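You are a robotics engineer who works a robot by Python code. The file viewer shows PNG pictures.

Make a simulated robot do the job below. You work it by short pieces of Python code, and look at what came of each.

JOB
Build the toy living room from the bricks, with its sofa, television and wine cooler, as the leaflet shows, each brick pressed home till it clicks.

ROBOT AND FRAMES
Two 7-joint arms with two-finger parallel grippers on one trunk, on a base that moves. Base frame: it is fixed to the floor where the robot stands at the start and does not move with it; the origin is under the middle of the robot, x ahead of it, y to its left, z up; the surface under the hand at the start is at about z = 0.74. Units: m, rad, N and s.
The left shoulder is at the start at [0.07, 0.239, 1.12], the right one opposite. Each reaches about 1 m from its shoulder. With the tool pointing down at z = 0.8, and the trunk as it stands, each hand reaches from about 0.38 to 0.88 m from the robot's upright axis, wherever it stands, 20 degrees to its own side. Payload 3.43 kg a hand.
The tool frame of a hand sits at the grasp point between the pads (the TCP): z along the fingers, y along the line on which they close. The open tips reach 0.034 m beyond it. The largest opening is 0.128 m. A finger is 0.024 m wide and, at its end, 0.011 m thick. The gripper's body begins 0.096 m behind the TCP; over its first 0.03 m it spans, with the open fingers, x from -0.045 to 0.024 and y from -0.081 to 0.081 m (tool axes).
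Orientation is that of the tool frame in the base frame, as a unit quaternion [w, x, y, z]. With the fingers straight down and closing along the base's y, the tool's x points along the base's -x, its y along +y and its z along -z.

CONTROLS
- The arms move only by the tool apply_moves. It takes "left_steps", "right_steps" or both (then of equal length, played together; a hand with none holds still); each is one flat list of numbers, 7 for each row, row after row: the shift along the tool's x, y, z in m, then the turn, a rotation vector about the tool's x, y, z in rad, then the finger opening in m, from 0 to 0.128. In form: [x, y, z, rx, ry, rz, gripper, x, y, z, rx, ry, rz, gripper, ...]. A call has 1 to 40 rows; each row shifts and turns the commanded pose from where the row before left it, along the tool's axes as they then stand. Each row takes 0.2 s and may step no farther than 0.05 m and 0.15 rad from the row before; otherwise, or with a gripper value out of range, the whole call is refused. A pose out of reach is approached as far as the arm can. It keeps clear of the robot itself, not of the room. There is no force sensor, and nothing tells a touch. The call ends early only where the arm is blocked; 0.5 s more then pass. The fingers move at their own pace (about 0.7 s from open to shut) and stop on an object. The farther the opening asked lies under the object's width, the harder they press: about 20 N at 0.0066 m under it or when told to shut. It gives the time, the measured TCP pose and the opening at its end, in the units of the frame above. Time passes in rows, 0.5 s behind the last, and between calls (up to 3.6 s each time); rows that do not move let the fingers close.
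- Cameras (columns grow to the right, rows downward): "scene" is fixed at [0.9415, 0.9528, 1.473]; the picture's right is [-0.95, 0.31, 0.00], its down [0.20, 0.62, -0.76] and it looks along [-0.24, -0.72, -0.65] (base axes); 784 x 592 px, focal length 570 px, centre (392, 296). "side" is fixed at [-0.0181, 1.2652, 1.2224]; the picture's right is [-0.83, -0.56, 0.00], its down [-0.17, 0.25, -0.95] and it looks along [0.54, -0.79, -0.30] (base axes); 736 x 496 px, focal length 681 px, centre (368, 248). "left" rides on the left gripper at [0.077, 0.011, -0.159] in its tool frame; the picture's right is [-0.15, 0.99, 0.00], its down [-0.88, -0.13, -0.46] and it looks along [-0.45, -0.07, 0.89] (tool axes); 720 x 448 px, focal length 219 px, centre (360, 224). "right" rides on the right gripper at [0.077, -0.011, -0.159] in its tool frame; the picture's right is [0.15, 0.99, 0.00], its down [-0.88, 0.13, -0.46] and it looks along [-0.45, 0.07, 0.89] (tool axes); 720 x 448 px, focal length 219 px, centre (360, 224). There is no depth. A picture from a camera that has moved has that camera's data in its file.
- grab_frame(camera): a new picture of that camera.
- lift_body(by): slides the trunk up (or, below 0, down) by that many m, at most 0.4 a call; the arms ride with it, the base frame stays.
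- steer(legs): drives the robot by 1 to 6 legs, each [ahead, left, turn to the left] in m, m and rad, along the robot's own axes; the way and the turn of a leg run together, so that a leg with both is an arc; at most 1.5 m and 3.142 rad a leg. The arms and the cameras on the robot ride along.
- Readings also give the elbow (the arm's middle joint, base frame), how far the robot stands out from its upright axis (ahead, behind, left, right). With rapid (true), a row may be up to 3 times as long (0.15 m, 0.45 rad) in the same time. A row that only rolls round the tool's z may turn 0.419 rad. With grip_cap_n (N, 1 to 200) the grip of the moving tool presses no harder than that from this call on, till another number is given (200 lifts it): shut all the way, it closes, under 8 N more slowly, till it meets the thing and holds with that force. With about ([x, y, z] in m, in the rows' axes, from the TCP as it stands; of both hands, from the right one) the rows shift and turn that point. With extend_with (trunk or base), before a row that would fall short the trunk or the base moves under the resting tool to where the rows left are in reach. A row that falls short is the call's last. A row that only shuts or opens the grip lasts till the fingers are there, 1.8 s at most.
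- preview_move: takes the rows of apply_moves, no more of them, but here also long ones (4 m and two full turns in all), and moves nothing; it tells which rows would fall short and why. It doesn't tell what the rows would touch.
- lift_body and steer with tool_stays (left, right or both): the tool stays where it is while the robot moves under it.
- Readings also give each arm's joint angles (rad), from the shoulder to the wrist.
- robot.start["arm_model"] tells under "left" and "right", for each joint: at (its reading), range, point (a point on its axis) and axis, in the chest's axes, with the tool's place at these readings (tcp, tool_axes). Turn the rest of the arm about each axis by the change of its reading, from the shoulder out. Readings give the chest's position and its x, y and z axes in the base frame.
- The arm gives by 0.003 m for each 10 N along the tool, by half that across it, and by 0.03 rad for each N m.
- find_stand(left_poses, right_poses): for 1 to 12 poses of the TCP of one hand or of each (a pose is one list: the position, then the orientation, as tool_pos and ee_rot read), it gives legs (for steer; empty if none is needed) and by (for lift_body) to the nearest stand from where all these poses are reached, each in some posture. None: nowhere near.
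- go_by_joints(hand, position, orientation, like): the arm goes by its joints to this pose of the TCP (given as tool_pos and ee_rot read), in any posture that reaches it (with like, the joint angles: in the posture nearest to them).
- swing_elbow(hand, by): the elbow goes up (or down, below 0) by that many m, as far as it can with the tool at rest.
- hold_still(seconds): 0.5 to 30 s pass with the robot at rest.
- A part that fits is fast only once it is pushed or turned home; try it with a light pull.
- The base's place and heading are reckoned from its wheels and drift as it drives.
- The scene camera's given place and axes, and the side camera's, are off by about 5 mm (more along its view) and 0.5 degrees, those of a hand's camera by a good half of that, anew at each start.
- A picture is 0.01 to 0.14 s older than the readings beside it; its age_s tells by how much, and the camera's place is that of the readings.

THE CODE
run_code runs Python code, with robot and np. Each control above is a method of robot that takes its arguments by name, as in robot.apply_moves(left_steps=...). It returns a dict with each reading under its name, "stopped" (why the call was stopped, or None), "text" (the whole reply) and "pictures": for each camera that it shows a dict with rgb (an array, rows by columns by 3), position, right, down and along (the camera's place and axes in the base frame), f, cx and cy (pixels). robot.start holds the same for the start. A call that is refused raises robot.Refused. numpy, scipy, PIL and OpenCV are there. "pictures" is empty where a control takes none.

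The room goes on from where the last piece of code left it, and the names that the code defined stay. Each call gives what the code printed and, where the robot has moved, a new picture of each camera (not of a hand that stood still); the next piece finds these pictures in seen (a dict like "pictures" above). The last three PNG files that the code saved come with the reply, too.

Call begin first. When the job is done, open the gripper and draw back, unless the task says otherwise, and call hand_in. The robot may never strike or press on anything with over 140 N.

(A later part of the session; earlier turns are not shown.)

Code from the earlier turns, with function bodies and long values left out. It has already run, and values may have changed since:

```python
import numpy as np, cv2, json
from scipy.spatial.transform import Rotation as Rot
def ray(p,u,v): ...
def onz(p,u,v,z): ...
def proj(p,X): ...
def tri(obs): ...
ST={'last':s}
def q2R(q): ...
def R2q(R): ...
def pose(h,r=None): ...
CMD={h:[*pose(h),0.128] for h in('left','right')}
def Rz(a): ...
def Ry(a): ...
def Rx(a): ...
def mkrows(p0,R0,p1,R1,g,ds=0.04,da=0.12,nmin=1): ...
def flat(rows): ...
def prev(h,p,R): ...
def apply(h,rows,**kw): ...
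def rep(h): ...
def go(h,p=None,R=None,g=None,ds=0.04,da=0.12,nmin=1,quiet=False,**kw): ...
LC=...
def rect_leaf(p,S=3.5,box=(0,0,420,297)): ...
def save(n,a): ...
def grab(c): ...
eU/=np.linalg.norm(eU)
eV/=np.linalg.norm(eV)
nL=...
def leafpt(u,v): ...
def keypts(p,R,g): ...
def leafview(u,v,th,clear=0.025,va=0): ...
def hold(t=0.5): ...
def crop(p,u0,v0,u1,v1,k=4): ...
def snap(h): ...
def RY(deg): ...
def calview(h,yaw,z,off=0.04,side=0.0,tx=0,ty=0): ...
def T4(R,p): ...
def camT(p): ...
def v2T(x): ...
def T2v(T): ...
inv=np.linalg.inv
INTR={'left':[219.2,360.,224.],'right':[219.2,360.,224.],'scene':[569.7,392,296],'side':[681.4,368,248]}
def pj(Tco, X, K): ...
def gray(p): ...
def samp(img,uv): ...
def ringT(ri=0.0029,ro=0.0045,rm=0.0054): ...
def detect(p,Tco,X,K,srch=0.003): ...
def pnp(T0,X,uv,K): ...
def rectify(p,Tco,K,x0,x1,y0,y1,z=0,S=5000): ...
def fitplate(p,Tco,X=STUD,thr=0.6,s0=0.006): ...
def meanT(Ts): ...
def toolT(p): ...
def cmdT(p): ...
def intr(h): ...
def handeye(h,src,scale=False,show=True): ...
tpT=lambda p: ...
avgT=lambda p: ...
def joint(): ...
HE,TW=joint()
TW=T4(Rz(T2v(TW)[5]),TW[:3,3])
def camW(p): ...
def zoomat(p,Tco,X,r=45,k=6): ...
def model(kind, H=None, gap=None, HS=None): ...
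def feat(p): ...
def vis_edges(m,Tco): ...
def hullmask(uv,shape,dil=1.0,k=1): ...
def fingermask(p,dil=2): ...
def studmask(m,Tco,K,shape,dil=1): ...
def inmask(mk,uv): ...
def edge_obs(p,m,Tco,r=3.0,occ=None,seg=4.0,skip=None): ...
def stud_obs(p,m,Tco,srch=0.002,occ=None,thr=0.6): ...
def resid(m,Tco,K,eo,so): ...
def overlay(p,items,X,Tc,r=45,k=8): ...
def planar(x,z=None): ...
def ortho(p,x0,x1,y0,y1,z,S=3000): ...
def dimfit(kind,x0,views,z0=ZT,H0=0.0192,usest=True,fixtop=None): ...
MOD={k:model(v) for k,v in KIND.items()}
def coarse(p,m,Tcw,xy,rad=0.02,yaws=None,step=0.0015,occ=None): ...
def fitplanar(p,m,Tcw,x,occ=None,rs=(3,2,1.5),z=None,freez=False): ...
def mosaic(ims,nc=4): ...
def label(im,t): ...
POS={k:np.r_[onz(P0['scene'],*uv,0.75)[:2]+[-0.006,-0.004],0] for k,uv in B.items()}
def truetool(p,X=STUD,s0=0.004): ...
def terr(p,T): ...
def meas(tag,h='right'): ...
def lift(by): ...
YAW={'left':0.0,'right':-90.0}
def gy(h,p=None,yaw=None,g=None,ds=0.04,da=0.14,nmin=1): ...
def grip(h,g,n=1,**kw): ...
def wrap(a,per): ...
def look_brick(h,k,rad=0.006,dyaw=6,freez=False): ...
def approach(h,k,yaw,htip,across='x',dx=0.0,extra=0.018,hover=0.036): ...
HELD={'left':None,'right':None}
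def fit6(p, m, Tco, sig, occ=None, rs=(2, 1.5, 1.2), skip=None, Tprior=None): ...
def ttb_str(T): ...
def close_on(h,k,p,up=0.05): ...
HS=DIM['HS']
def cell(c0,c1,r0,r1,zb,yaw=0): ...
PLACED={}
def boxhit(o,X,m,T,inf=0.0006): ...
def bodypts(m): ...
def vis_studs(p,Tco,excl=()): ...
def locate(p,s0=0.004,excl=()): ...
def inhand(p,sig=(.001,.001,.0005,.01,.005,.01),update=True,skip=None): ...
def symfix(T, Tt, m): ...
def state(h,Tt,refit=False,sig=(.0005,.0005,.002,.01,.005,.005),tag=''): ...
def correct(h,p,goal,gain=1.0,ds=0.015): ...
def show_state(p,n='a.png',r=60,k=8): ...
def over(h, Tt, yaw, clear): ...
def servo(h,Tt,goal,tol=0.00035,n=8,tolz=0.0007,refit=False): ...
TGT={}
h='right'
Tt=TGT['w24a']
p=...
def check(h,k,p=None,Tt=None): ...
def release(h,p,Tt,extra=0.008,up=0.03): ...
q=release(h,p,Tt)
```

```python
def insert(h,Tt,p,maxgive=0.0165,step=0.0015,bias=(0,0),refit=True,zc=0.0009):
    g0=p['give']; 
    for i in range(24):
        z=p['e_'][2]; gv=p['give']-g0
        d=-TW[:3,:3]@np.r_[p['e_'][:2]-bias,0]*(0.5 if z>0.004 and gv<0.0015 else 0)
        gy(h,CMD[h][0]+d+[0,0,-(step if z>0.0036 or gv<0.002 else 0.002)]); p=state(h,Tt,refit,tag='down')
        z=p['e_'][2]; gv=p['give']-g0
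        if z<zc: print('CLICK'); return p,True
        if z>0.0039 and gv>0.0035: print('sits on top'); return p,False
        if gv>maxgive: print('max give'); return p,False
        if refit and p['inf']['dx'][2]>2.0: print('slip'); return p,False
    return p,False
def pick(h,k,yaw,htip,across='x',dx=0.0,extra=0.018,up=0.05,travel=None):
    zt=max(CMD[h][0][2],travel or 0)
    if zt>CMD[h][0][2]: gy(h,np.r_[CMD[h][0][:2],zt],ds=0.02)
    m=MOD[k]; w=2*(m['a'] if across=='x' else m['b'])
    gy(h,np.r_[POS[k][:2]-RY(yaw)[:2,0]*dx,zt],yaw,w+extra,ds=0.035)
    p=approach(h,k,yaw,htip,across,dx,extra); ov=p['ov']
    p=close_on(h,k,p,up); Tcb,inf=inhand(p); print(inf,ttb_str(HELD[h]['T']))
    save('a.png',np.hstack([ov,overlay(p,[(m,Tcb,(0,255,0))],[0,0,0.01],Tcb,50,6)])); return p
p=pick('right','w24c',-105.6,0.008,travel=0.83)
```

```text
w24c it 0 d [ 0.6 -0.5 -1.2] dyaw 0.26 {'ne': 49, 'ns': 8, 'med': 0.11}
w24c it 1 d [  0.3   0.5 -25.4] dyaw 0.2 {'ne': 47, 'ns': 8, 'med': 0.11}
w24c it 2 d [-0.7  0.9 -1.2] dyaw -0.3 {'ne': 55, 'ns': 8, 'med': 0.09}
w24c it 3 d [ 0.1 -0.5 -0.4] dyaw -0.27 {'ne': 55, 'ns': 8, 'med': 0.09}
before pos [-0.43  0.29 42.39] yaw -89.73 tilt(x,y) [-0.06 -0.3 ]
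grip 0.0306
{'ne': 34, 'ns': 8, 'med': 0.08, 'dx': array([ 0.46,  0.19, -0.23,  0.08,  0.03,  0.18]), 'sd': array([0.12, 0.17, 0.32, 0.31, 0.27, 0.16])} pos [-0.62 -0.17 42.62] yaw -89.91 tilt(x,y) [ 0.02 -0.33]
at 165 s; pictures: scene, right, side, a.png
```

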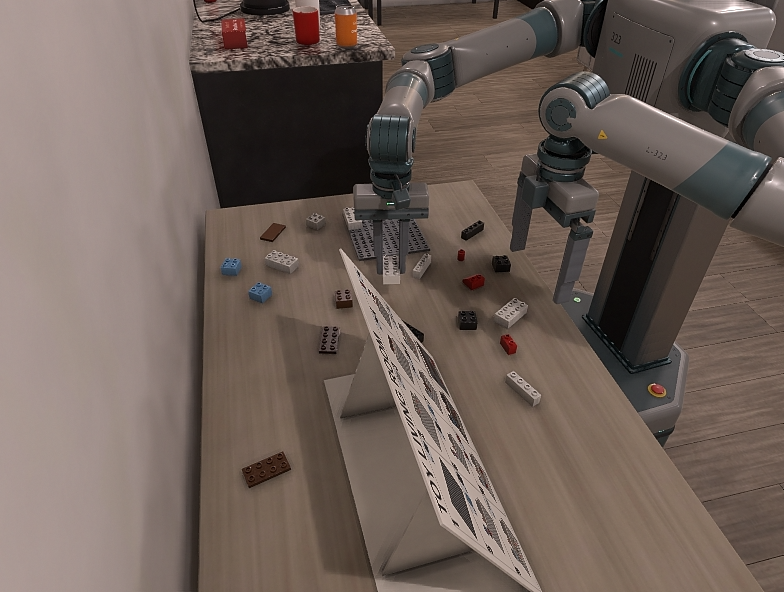

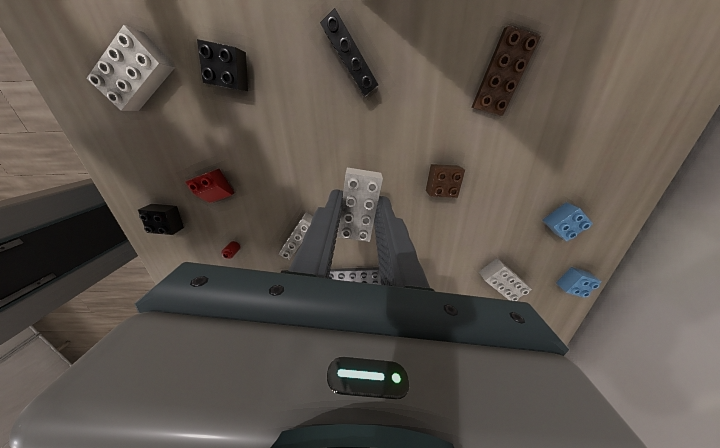

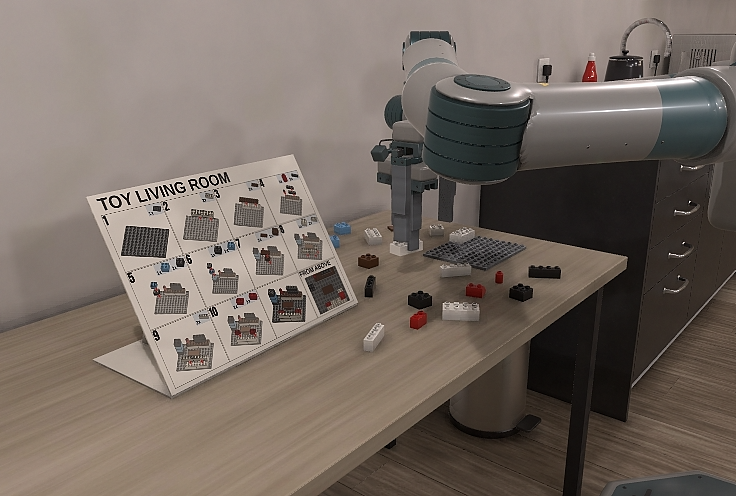

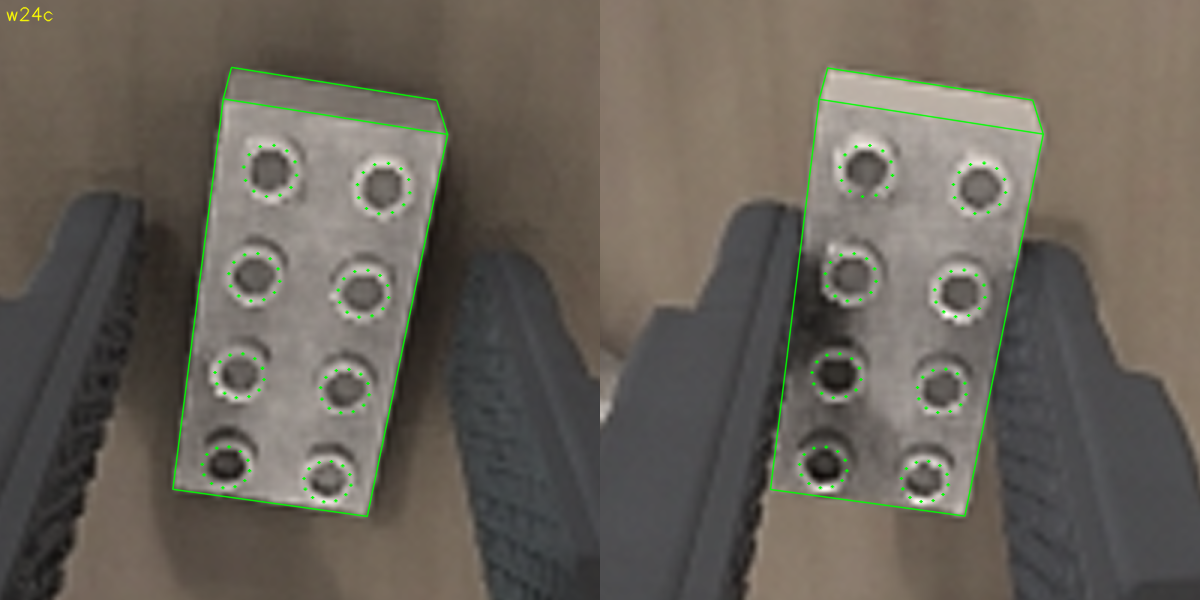

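```python
YOFF={'right':-0.0002,'left':0.0}
def square(h):
    T=HELD[h]['T'].copy(); R=T[:3,:3]
    if MOD[HELD[h]['k']]['t']=='round': R=R@Rz(-np.arctan2(R[1,0],R[0,0])*-1); ax=np.argmax(abs(R[1,:2]))
    ax=np.argmax(abs(R[1,:2])); v=R[:,ax]*np.sign(R[1,ax]); c=np.cross(v,[0,1,0]); n=np.linalg.norm(c)
    if n>1e-9: R=Rot.from_rotvec(c/n*np.arcsin(min(1,n))).as_matrix()@R
    T[:3,:3]=R; T[1,3]=YOFF[h]; HELD[h]['T']=T
def place(h,Tt,yaw,off=(0,0),clear=0.030,rel=True,extra=0.008,up=0.035,refit=True,maxgive=0.0165):
    off=np.array(off,float); k=HELD[h]['k']
    over(h,Tt@T4(np.eye(3),[0,0,0]) if not off.any() else T4(np.eye(3),[*off,0])@Tt,yaw,clear)
    if off.any() or clear>0.016:
        p=servo(h,Tt,np.r_[off,clear],tol=0.0006,n=4,tolz=0.002)
        correct(h,p,np.r_[off,0.010],0.5,ds=0.006)
        p=state(h,Tt,refit,tag='low')
    p=servo(h,Tt,np.r_[off*0.15,0.0062],tol=0.0004)
    p,ok=insert(h,Tt,p,bias=off*0.1,refit=refit,maxgive=maxgive)
    show_state(p,'a.png',60,6)
    if ok and rel:
        q=release(h,p,Tt,extra,up); save('b.png',q['ov'])
    return p,ok
square('right'); Tcb,inf=inhand(p,(.0005,.0005,.0005,.005,.003,.003)); print(inf,ttb_str(HELD['right']['T']))
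TGT['w24c']=cell(3,6,0,1,0)
p,ok=place('right',TGT['w24c'],-90,off=(0,0.002))
```

```text
{'ne': 33, 'ns': 8, 'med': 0.09, 'dx': array([ 0.05,  0.04, -0.08,  0.  ,  0.03, -0.04]), 'sd': array([0.09, 0.15, 0.31, 0.23, 0.17, 0.12])} pos [-0.65 -0.25 42.7 ] yaw -89.96 tilt(x,y) [ 0.02 -0.03]
servo err mm [-3.65  2.68 29.89] rot [-0.19 -0.   -0.15] n 76 give -0.1 plate [0.3 1. ] g 0.0306 
servo err mm [ 0.3   1.77 29.73] rot [-0.19  0.08 -0.11] n 78 give -0.4 plate [-0.3  0.1] g 0.0306 
low err mm [ 1.71  0.54 10.99] rot [-0.16 -0.07 -0.26] n 73 give 0.5 plate [0.3 0.1] g 0.0306 ('slip', array([-0.04, -0.1 ,  0.07]), array([-0.02,  0.07, -0.07]))
servo err mm [ 1.67  0.44 10.92] rot [-0.18 -0.01 -0.19] n 73 give 0.5 plate [0.3 0.1] g 0.0306 
servo err mm [-0.45  0.22  6.93] rot [-0.15  0.   -0.14] n 74 give 1.3 plate [ 0.5 -0.6] g 0.0306 
servo err mm [0.17 0.81 5.75] rot [-0.18  0.08 -0.18] n 76 give 0.8 plate [ 0.3 -0.1] g 0.0306 
servo err mm [-0.23 -0.02  5.67] rot [ 0.2  -0.05  0.27] n 74 give 0.3 plate [ 0.9 -0.6] g 0.0306 
servo err mm [ 0.3  -0.13  6.54] rot [ 0.22 -0.05  0.33] n 74 give 0.6 plate [ 0.4 -0.5] g 0.0306 
servo err mm [0.3  0.96 6.59] rot [ 0.19  0.04 -0.13] n 73 give 1.0 plate [-0.6 -0. ] g 0.0306 
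servo err mm [-0.23  0.27  5.58] rot [ 0.16  0.07 -0.17] n 71 give 0.4 plate [0.3 1.2] g 0.0306 
down err mm [ 0.46 -0.05  4.49] rot [ 0.12 -0.02 -0.27] n 71 give 0.7 plate [-0.6  0.3] g 0.0306 ('slip', array([-0.05, -0.07,  0.06]), array([ 0.03,  0.06, -0.07]))
down err mm [-0.01 -0.13  3.77] rot [ 0.17 -0.   -0.26] n 70 give 1.5 plate [-0.6  0.6] g 0.0306 ('slip', array([-0.05, -0.08,  0.08]), array([ 0.03,  0.07, -0.07]))
down err mm [-0.   -0.09  3.63] rot [ 0.06 -0.04 -0.05] n 69 give 2.8 plate [-0.2  1.1] g 0.0306 ('slip', array([-0.04, -0.09,  0.14]), array([ 0.07,  0.06, -0.06]))
down err mm [-0.03 -0.1   3.49] rot [ 0.07 -0.06 -0.06] n 69 give 4.2 plate [-0.1  1. ] g 0.0306 ('slip', array([-0.04, -0.09,  0.14]), array([ 0.05,  0.05, -0.06]))
down err mm [-0.04 -0.1   3.36] rot [ 0.07 -0.08 -0.06] n 69 give 6.0 plate [-0.2  1.1] g 0.0306 ('slip', array([-0.04, -0.09,  0.15]), array([ 0.05,  0.05, -0.06]))
down err mm [-0.   -0.1   3.17] rot [ 0.09 -0.11 -0.05] n 67 give 7.9 plate [-0.2  1.1] g 0.0306 ('slip', array([-0.04, -0.08,  0.07]), array([ 0.03,  0.07, -0.06]))
down err mm [-0.02 -0.09  3.04] rot [ 0.04 -0.11 -0.06] n 67 give 9.7 plate [-0.2  1.1] g 0.0306 ('slip', array([-0.03, -0.09,  0.15]), array([ 0.05,  0.06, -0.05]))
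down err mm [ 0.02 -0.08  2.96] rot [ 0.1  -0.22 -0.04] n 64 give 11.7 plate [-0.9  1.9] g 0.0306 ('slip', array([-0.03, -0.08,  0.06]), array([ 0.02,  0.07, -0.05]))
down err mm [ 0.08 -0.09 -0.03] rot [ 0.04 -0.18 -0.06] n 67 give 10.6 plate [-0.1  1.4] g 0.0306 ('slip', array([-0.08, -0.02,  0.18]), array([ 0.19,  0.06, -0.05]))
CLICK
unloaded err mm [ 0.1  -0.09 -0.  ] rot [ 0.04 -0.18 -0.05] n 67 give 1.6 plate [0.1 1.3] g 0.0305 ('slip', array([-0.06, -0.01,  0.13]), array([ 0.21,  0.06, -0.04]))
check w24c {'ne': 49, 'ns': 8, 'med': 0.08, 'dx': array([ 0.01,  0.01,  0.19,  0.02, -0.12,  0.01]), 'sd': array([0.15, 0.17, 0.44, 0.31, 0.41, 0.12])}
at 180 s; pictures: scene, right, side, a.png, b.png
```

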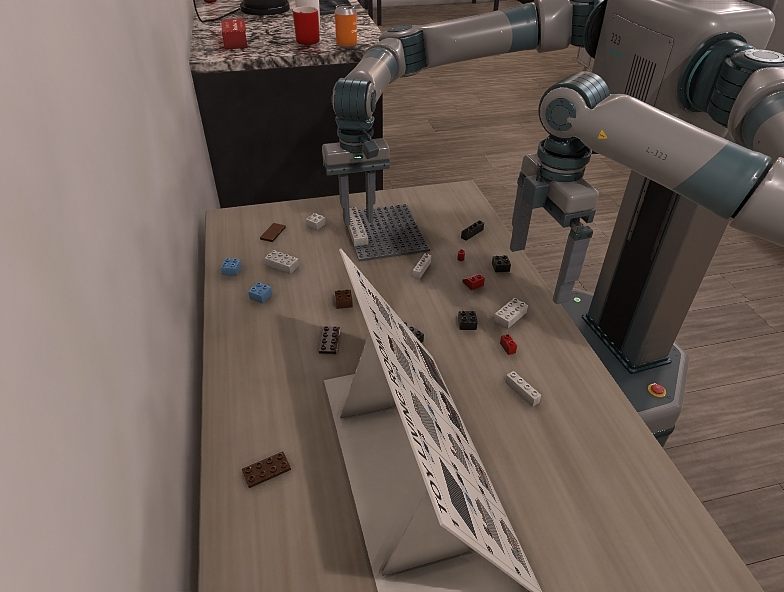

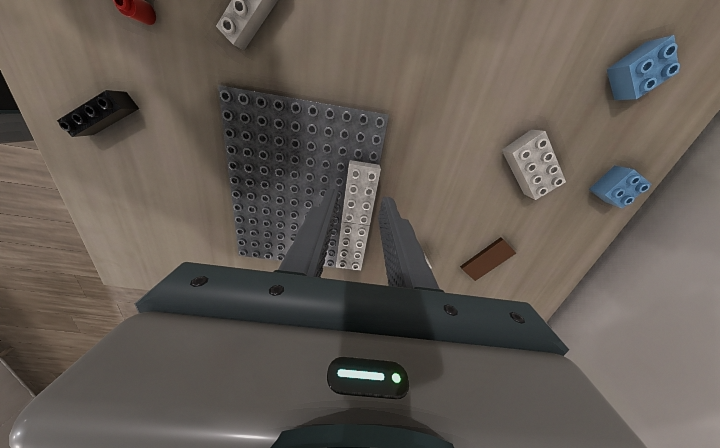

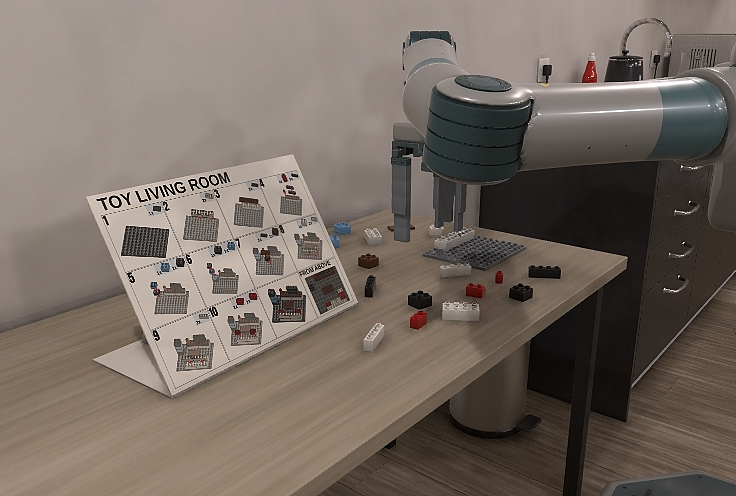

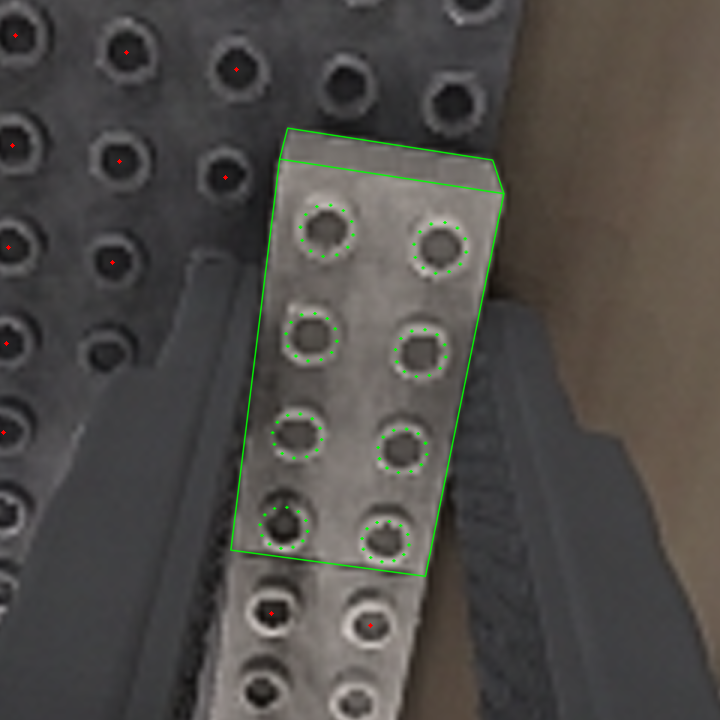

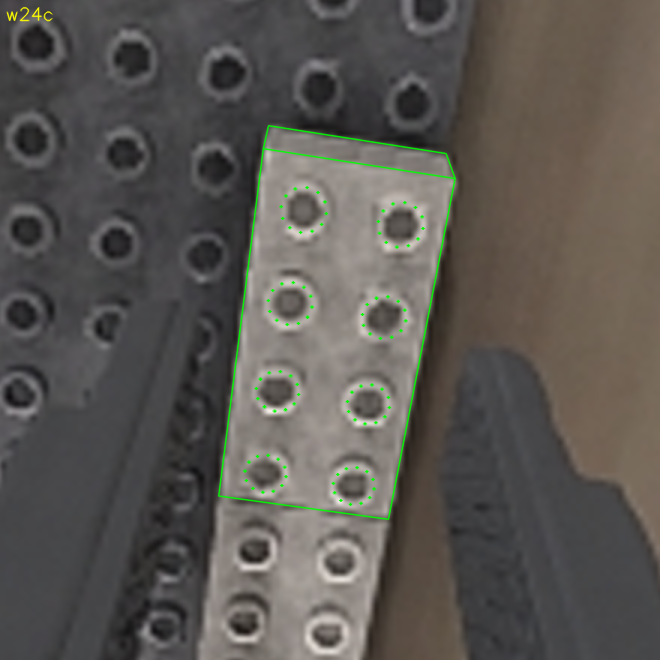

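```python
def baseT(r=None):
    x,y,a=(r or ST['last'])['robot x, y, heading']; return T4(Rz(a),[x,y,0])
def steer(legs):
    B0=baseT(); r=robot.steer(legs=legs); ST['last']=r; D=baseT()@inv(B0)
    for h in CMD:
        CMD[h][0]=D[:3,:3]@CMD[h][0]+D[:3,3]; CMD[h][1]=D[:3,:3]@CMD[h][1]; YAW[h]+=np.degrees(T2v(D)[5]); rep(h)
    print(r['stopped'],r['robot x, y, heading']); return r
def leafdist(X):
    X=np.atleast_2d(X)-LC['TL']; u=np.clip(X@eU,0,0.422);v=np.clip(X@eV,0,0.3)
    return np.linalg.norm(X-u[:,None]*eU-v[:,None]*eV,axis=1)
def clearance(h):
    r=ST['last']; p,R=pose(h); w=p-R[:,2]*0.236; e=np.array(r[h+'_elbow']); sh=np.array(r['chest position'])+baseT()[:3,:3]@[0.065,0.239 if h=='left' else -0.239,0]
    t=np.linspace(0,1,25)[:,None]
    out=dict(upper=leafdist(sh+(e-sh)*t).min()-0.065,fore=leafdist(e+(w-e)*t).min()-0.055,hand=leafdist(w+(p-R[:,2]*0.1-w)*t).min()-0.055,pts=leafdist(keypts(p,R,r[h+'_gripper_width'])).min())
    print(h,'elbow',e,'clear',{k:round(float(v),3) for k,v in out.items()}); return min(out.values())
gy('right',[0.66,-0.09,0.88]); gy('right',[0.5,-0.26,0.88])
gy('left',[0.46,0.32,0.95])
lift(0.18); rep('left');rep('right')
steer([[0,0.15,0]]); r=steer([[0.29,0,0]]); print(r['text']); clearance('left');clearance('right')
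```

```text
left pos [0.4581 0.3201 1.1314] err mm [-1.9  0.1  1.4] rot err deg [ 0.11  0.   -0.11] grip 0.128
right pos [ 0.4965 -0.2611  1.0588] err mm [-3.5 -1.1 -1.2] rot err deg [-0.24  0.09  0.13] grip 0.0397
left pos [0.4579 0.4701 1.1309] err mm [2.3 2.2 0.9] rot err deg [ 0.11  0.   -0.17] grip 0.128
right pos [ 0.4969 -0.1088  1.0611] err mm [-0.5  3.2  1.1] rot err deg [-0.24  0.09  0.04] grip 0.0397
None [-0.0017, 0.1457, 0.003]
left pos [0.7505 0.47   1.1314] err mm [ 0.3 -1.2  1.4] rot err deg [ 0.23  0.12 -0.11] grip 0.128
right pos [ 0.792  -0.11    1.0593] err mm [-0.5 -1.4 -0.7] rot err deg [-0.16  0.17 -0.02] grip 0.0397
None [0.2932, 0.1486, 0.004]
t: 191.7
left_tool_pos: [0.7505, 0.47, 1.1314]
left_ee_rot: [-0.001, -0.001, 1.0, 0.002]
left_gripper_width: 0.128
left_joint angles: [1.55, 1.103, -1.332, 2.246, 1.7, -1.749, 1.15]
left_elbow: [0.5802, 0.7582, 1.3059]
right_tool_pos: [0.792, -0.11, 1.0593]
right_ee_rot: [0.0, 0.729, 0.684, -0.002]
right_gripper_width: 0.0397
right_joint angles: [1.368, 0.925, -1.328, 2.166, -1.627, 1.707, -0.283]
right_elbow: [0.6411, -0.412, 1.2508]
trunk travel left (down, up): [-0.783, 0.157]
robot x, y, heading: [0.2932, 0.1486, 0.004]
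stands out: [0.565, 0.299, 0.682, 0.638]
chest position: [0.297, 0.147, 1.3024]
chest axes: [[1.0, 0.0042, -0.0044], [-0.0042, 1.0, -0.0002], [0.0044, 0.0003, 1.0]]
left elbow [0.5802 0.7582 1.3059] clear {'upper': 0.322, 'fore': 0.308, 'hand': 0.18, 'pts': 0.104}
right elbow [ 0.6411 -0.412   1.2508] clear {'upper': 0.602, 'fore': 0.454, 'hand': 0.391, 'pts': 0.375}
at 192 s; pictures: scene, right, left, side
```

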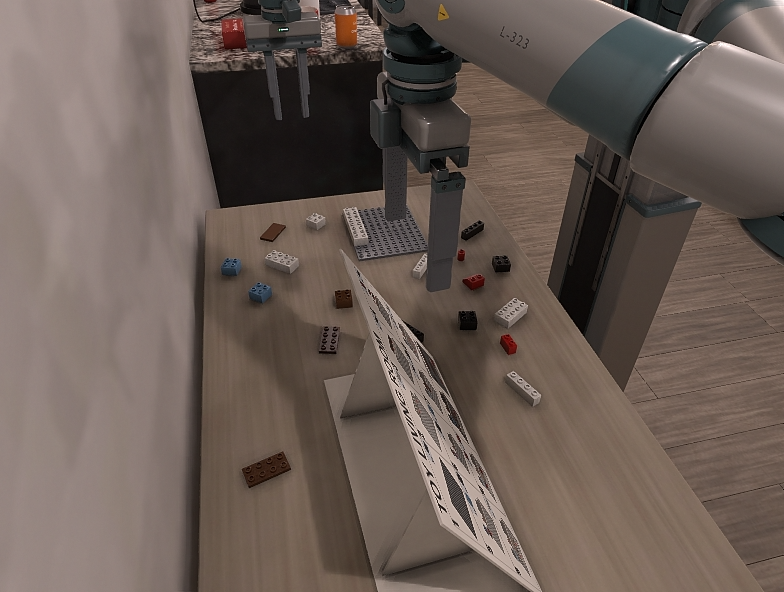

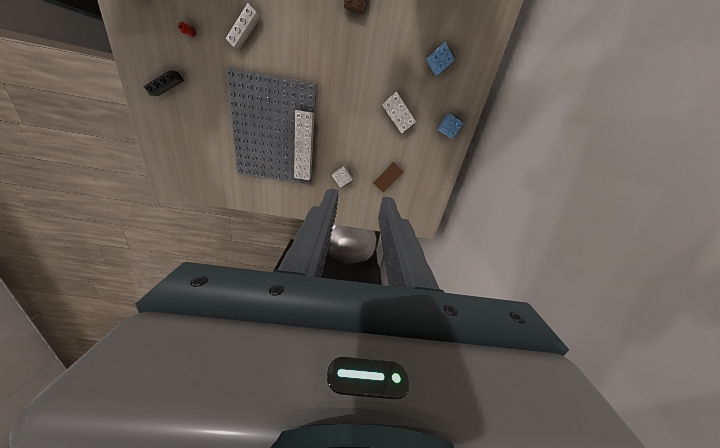

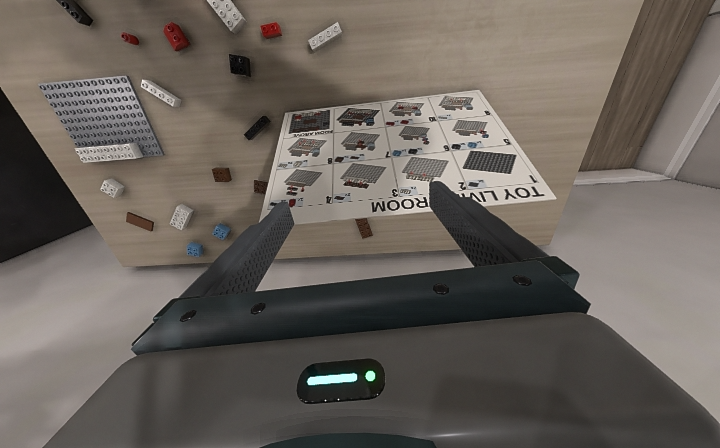

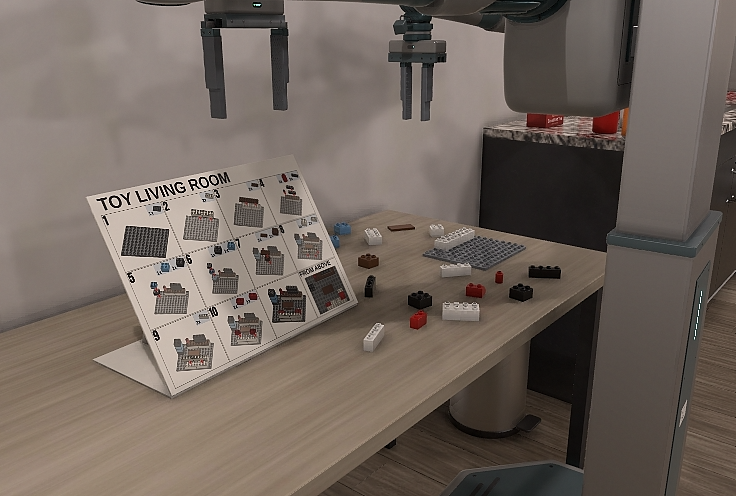

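```python
def drawall(p,Tco,n='a.png',r=130,k=4):
    items=[(model(('tile',10,12),0.0064),Tco@T4(np.eye(3),[0,0,-HS-0.0064]),(0,255,255))]+[(MOD[k_],Tco@T,(0,255,0)) for k_,T in PLACED.items()]
    save(n,overlay(p,items,[0,0,0],Tco,r,k))
def register(h,shift=True,p=None):
    global TW,eU,eV,nL
    p=p or snap(h); m=model(('tile',10,12),0.0064); Tcw=inv(camW(p)); y0=T2v(TW)[5]
    x,sc=coarse(p,m,Tcw,TW[:2,3],0.02,y0+np.radians(np.arange(-2,2.1,0.5)),0.001,fingermask(p))
    old=TW.copy(); TW=T4(Rz(x[2]),[x[0],x[1],old[2,3]]); Tco=locate(p,0.005); Tw=camW(p)@Tco
    TW=T4(Rz(T2v(Tw)[5]),[Tw[0,3],Tw[1,3],old[2,3]]); D=TW@inv(old)
    print('plate moved in odometry frame by',np.round((TW[:3,3]-old[:3,3])*1000,1),np.degrees(T2v(D)[5]),'z',Tw[2,3],'tilt',np.degrees(T2v(Tw)[3:5]),p['n'],p['e'])
    if shift:
        for k in POS: POS[k]=np.r_[(D@[*POS[k][:2],0,1])[:2],POS[k][2]+T2v(D)[5]]
        for k in LC: LC[k]=(D@[*LC[k],1])[:3]
        eU,eV,nL=D[:3,:3]@eU,D[:3,:3]@eV,D[:3,:3]@nL
    drawall(p,Tco); return p
gy('right',[0.72,-0.13,0.86],-93.5,0.1); hold(0.5); rep('right')
p=register('right')
ims=[]
def find(p,k,rad=0.024):
    Tcw=inv(camW(p)); occ=fingermask(p); x,sc=coarse(p,MOD[k],Tcw,POS[k][:2],rad,occ=occ); x,inf=fitplanar(p,MOD[k],Tcw,x,occ)
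    print(k,x[:2],round(np.degrees(x[2]),1),round(sc,1),inf); POS[k]=x
    return label(overlay(p,[(MOD[k],Tcw@planar(x),(0,255,0))],[0,0,0.01],Tcw@planar(x),45,4),k)
gy('right',[0.82,0.0,0.9]); hold(0.5); p=snap('right')
save('b.png',mosaic([find(p,k) for k in('w24b','bl1','bl2','br22','brp1')],5)); clearance('right')
```

```text
right pos [ 0.7164 -0.132   0.8592] err mm [-3.6 -2.  -0.8] rot err deg [-0.31  0.33 -0.15] grip 0.0995
plate moved in odometry frame by [1.1 2.2 0. ] 0.2197611438663619 z 0.7511787494603536 tilt [-0.1172 -0.0835] 100 0.058980308666311175
w24b [ 0.8567 -0.0292] 44.6 10.7 {'ne': 44, 'ns': 8, 'med': 0.1}
bl1 [ 0.9596 -0.0426] 65.0 7.7 {'ne': 19, 'ns': 3, 'med': 0.07}
bl2 [0.9135 0.0588] 44.7 9.5 {'ne': 35, 'ns': 4, 'med': 0.08}
br22 [0.7621 0.1264] 80.9 7.6 {'ne': 46, 'ns': 4, 'med': 0.22}
brp1 [0.7971 0.2106] 6.0 2.1 {'ne': 0, 'ns': 0, 'med': 0.0}
right elbow [ 0.6974 -0.3171  1.1555] clear {'upper': 0.56, 'fore': 0.283, 'hand': 0.258, 'pts': 0.21}
at 196 s; pictures: scene, right, side, a.png, b.png
```

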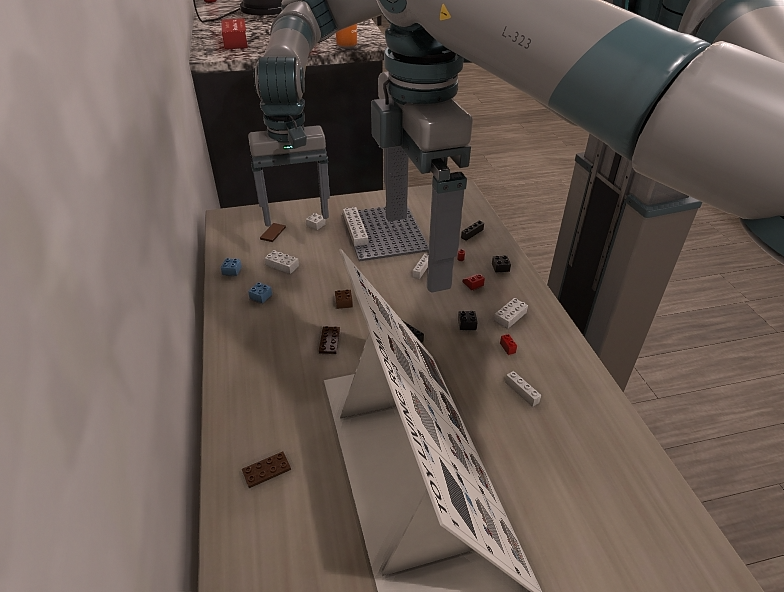

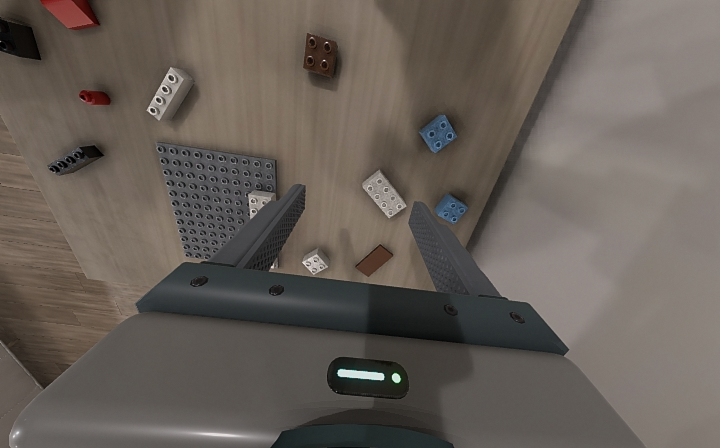

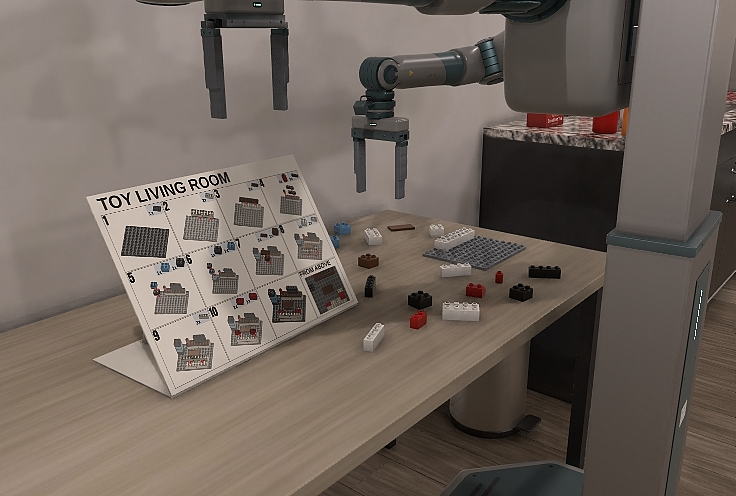

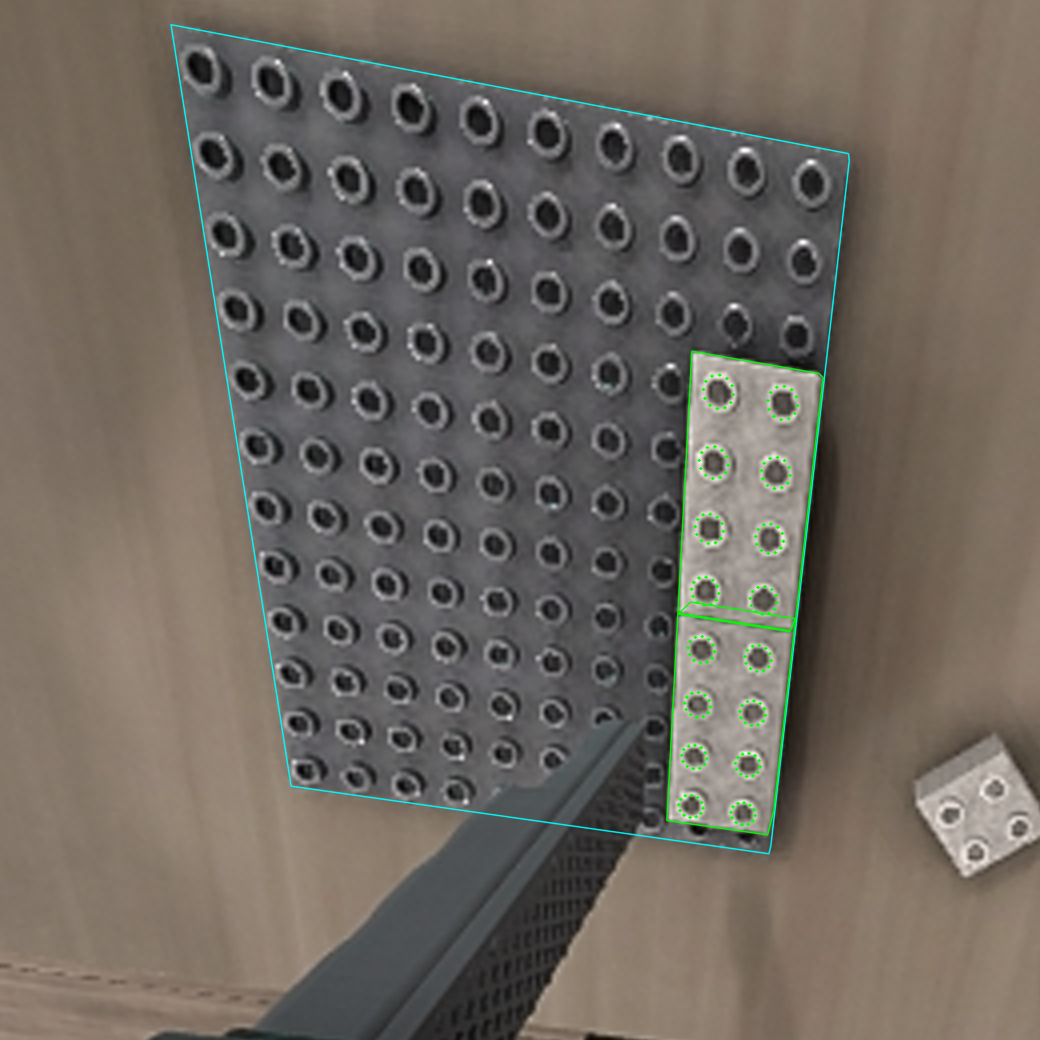

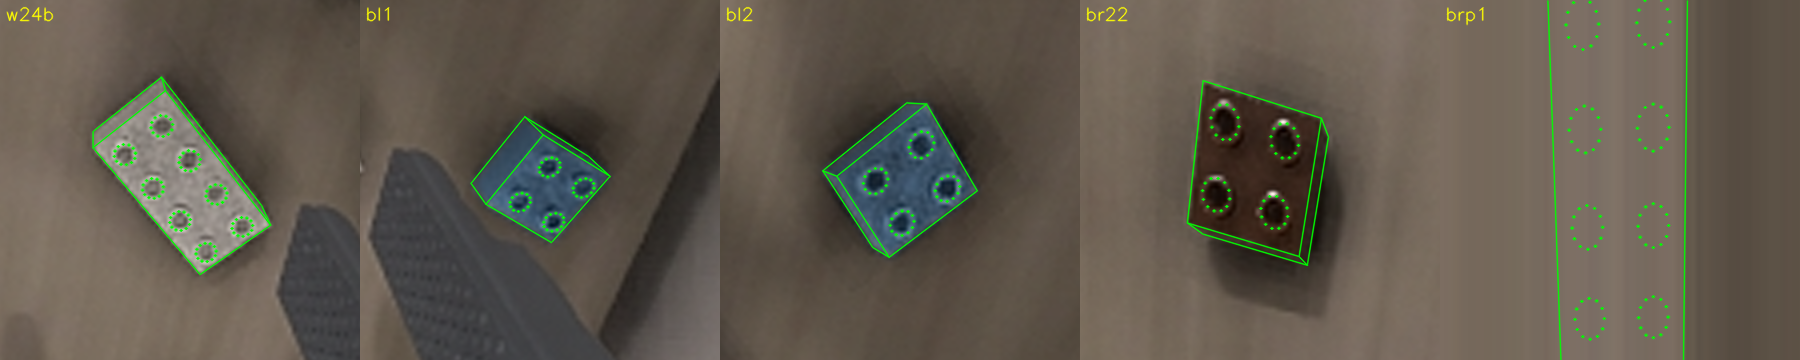

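```python
POS['brp1']=np.array([0.818,0.222,0.])
gy('right',[0.83,0.12,0.86]); hold(0.5); p=snap('right'); clearance('right')
save('a.png',find(p,'brp1')); print(ST['last']['text'])
x,inf=fitplanar(p,MOD['brp1'],inv(camW(p)),POS['brp1'],fingermask(p),freez=True);print(x,inf)
```

```text
right elbow [ 0.7316 -0.2059  1.1173] clear {'upper': 0.469, 'fore': 0.157, 'hand': 0.137, 'pts': 0.084}
brp1 [0.8134 0.2215] 160.6 7.7 {'ne': 48, 'ns': 8, 'med': 0.17}
t: 197.8
left_tool_pos: [0.7496, 0.4708, 1.1326]
left_ee_rot: [0.0, -0.001, 1.0, 0.002]
left_gripper_width: 0.128
left_joint angles: [1.55, 1.103, -1.332, 2.25, 1.698, -1.749, 1.152]
left_elbow: [0.5799, 0.7592, 1.3068]
right_tool_pos: [0.8288, 0.1199, 0.8588]
right_ee_rot: [-0.001, 0.729, 0.685, -0.003]
right_gripper_width: 0.0995
right_joint angles: [1.103, 0.351, -1.501, 1.737, -2.018, 1.553, -0.127]
right_elbow: [0.7316, -0.2059, 1.1173]
trunk travel left (down, up): [-0.783, 0.157]
robot x, y, heading: [0.2932, 0.1486, 0.004]
stands out: [0.605, 0.299, 0.684, 0.418]
chest position: [0.2977, 0.1494, 1.3017]
chest axes: [[1.0, 0.0043, -0.0039], [-0.0043, 1.0, -0.0014], [0.0039, 0.0014, 1.0]]
[ 0.8132  0.2217  2.8035 -0.0018] {'ne': 48, 'ns': 8, 'med': 0.16}
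at 198 s; pictures: scene, right, side, a.png
```

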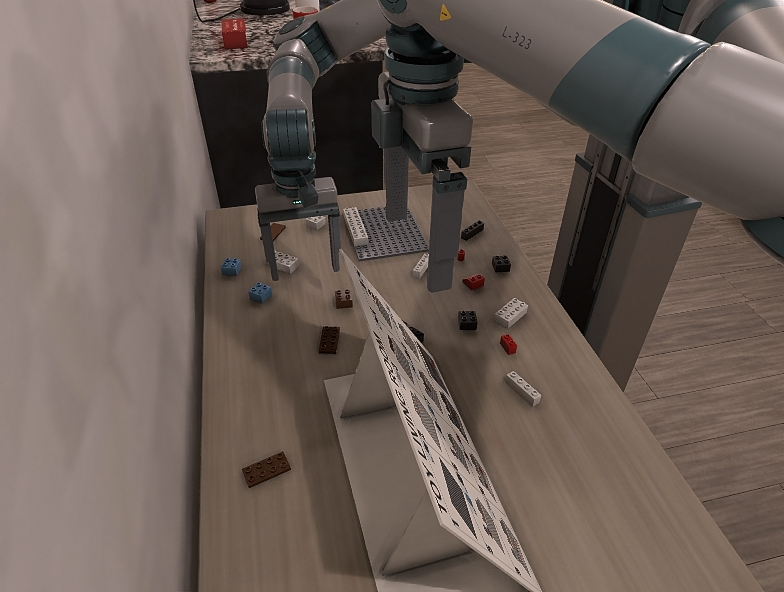

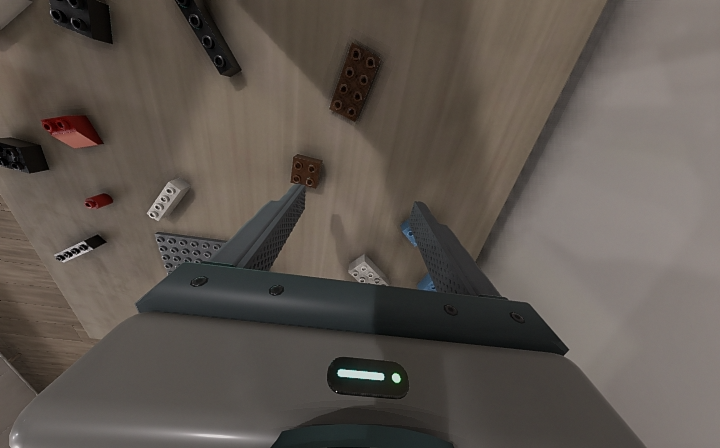

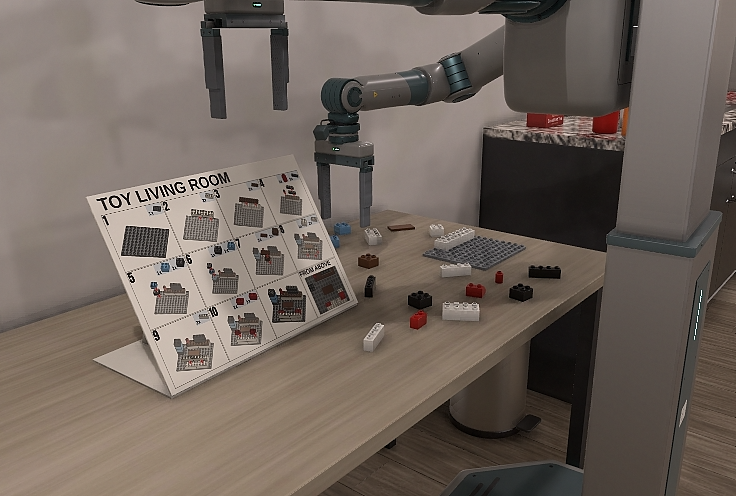

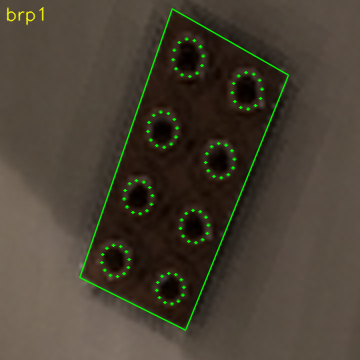

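```python
gy('right',[0.83,0.14,0.82],-10,0.05); gy('right',[0.82,0.18,0.815],60); print(ST['last']['right_joint angles']); clearance('right')
gy('right',[0.814,0.215,0.81],68); print(ST['last']['right_joint angles']); clearance('right')
p=approach('right','brp1',70.6,0.001,hover=0.03); clearance('right'); print(ST['last']['right_joint angles'])
x,inf=fitplanar(p,MOD['brp1'],inv(camW(p)),POS['brp1'],fingermask(p),freez=True);print(x,inf)
```

```text
[1.281, 0.18, -1.878, 1.604, -1.887, 1.234, -2.663]
right elbow [ 0.7699 -0.1357  1.1727] clear {'upper': 0.414, 'fore': 0.086, 'hand': 0.078, 'pts': 0.058}
[1.276, 0.103, -1.888, 1.548, -1.874, 1.23, -2.78]
right elbow [ 0.7713 -0.0997  1.1681] clear {'upper': 0.379, 'fore': 0.051, 'hand': 0.043, 'pts': 0.029}
brp1 it 0 d [3.1 1.8 1.6] dyaw -0.3 {'ne': 47, 'ns': 8, 'med': 0.31}
brp1 it 1 d [ -0.2  -0.4 -27.2] dyaw 0.39 {'ne': 47, 'ns': 8, 'med': 0.24}
brp1 it 2 d [-0.9  0.1 -3.1] dyaw -0.31 {'ne': 50, 'ns': 8, 'med': 0.24}
brp1 it 3 d [ 0.3 -0.6  0.4] dyaw -0.26 {'ne': 50, 'ns': 8, 'med': 0.27}
right elbow [ 0.7651 -0.0839  1.1495] clear {'upper': 0.358, 'fore': 0.035, 'hand': 0.035, 'pts': 0.033}
[1.229, 0.063, -1.915, 1.454, -1.89, 1.19, -2.859]
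[ 0.8143  0.2216  2.8024 -0.0016] {'ne': 51, 'ns': 8, 'med': 0.19}
at 207 s; pictures: scene, right, side, a.png
```

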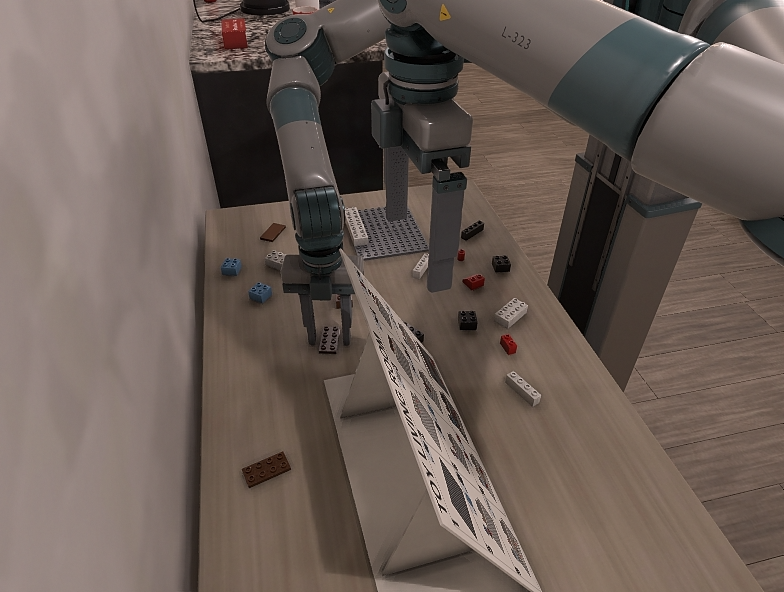

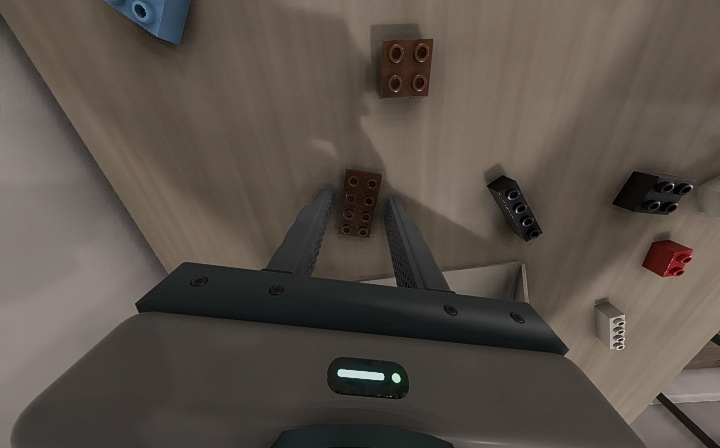

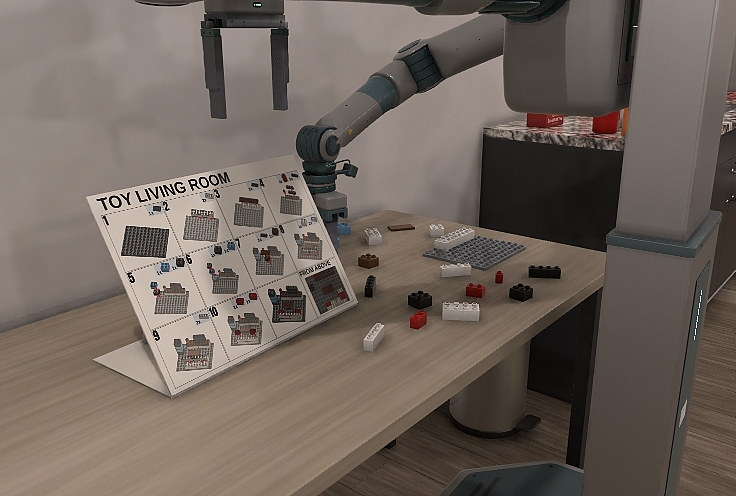

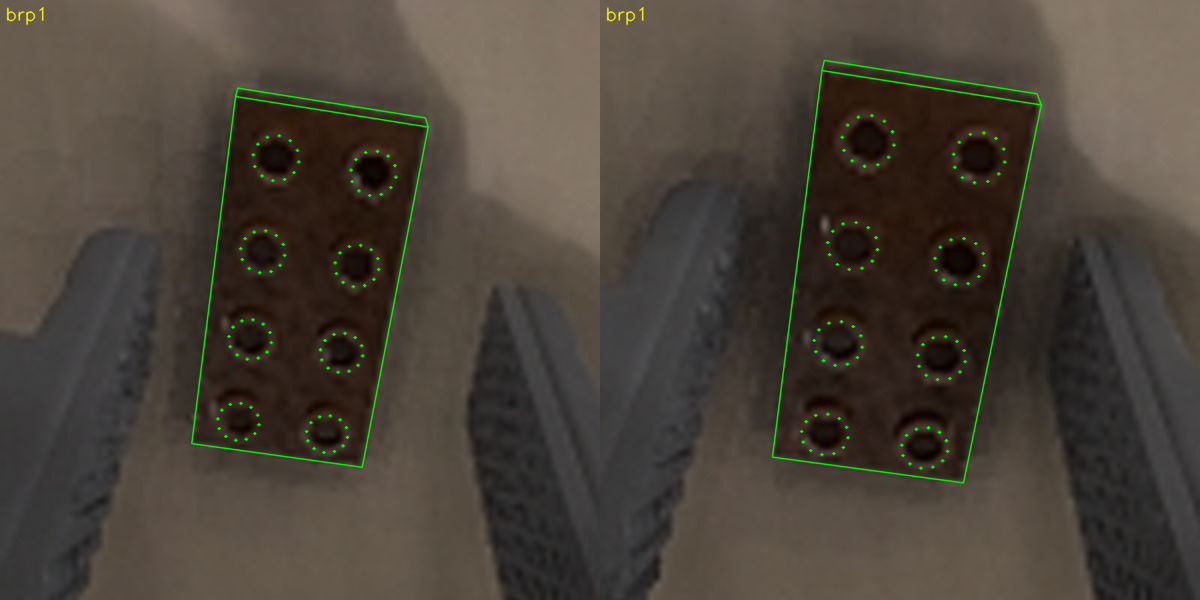

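```python
p=close_on('right','brp1',p,0.04); square('right')
gy('right',[0.82,0.12,0.83]); gy('right',[0.76,-0.02,0.84],-93.5); hold(0.5)
p=snap('right'); m=MOD['brp1']
for sig in ([.002]*3+[.05]*3,(.0003,.001,.0005,.005,.003,.003)):
    Tcb,inf=inhand(p,sig,False); print(inf,ttb_str(HE['right']@Tcb))
so=stud_obs(p,m,Tcb,0.0015); print(np.round(so[:,1:3]-pj(Tcb,m['st'][so[:,0].astype(int)],INTR['right']),2))
save('a.png',np.hstack([zoomat(p,Tcb,[0,0,0.01],45,9)[0],overlay(p,[(m,Tcb,(0,255,0))],[0,0,0.01],Tcb,45,9)]))
```

```text
before pos [ 0.51 -0.46 34.58] yaw 90.26 tilt(x,y) [0.27 0.32]
grip 0.0307
{'ne': 33, 'ns': 8, 'med': 0.15, 'dx': array([ 0.14, -0.93, -1.69, -0.55, -0.63, -0.11]), 'sd': array([0.18, 0.27, 0.59, 0.59, 1.04, 0.19])} pos [-0.43 -0.06 36.27] yaw 90.11 tilt(x,y) [ 0.83 -0.63]
{'ne': 33, 'ns': 8, 'med': 0.16, 'dx': array([-0.03, -0.48, -0.61,  0.05,  0.01, -0.03]), 'sd': array([0.07, 0.16, 0.34, 0.25, 0.17, 0.12])} pos [ 0.03 -0.23 35.19] yaw 90.03 tilt(x,y) [0.22 0.01]
[[ 0.11 -0.  ]
 [ 0.15  0.04]
 [ 0.01 -0.35]
 [-0.03 -0.18]
 [-0.05 -0.02]
 [-0.24 -0.01]
 [-0.14 -0.08]
 [ 0.08 -0.19]]
at 216 s; pictures: scene, right, side, a.png
```

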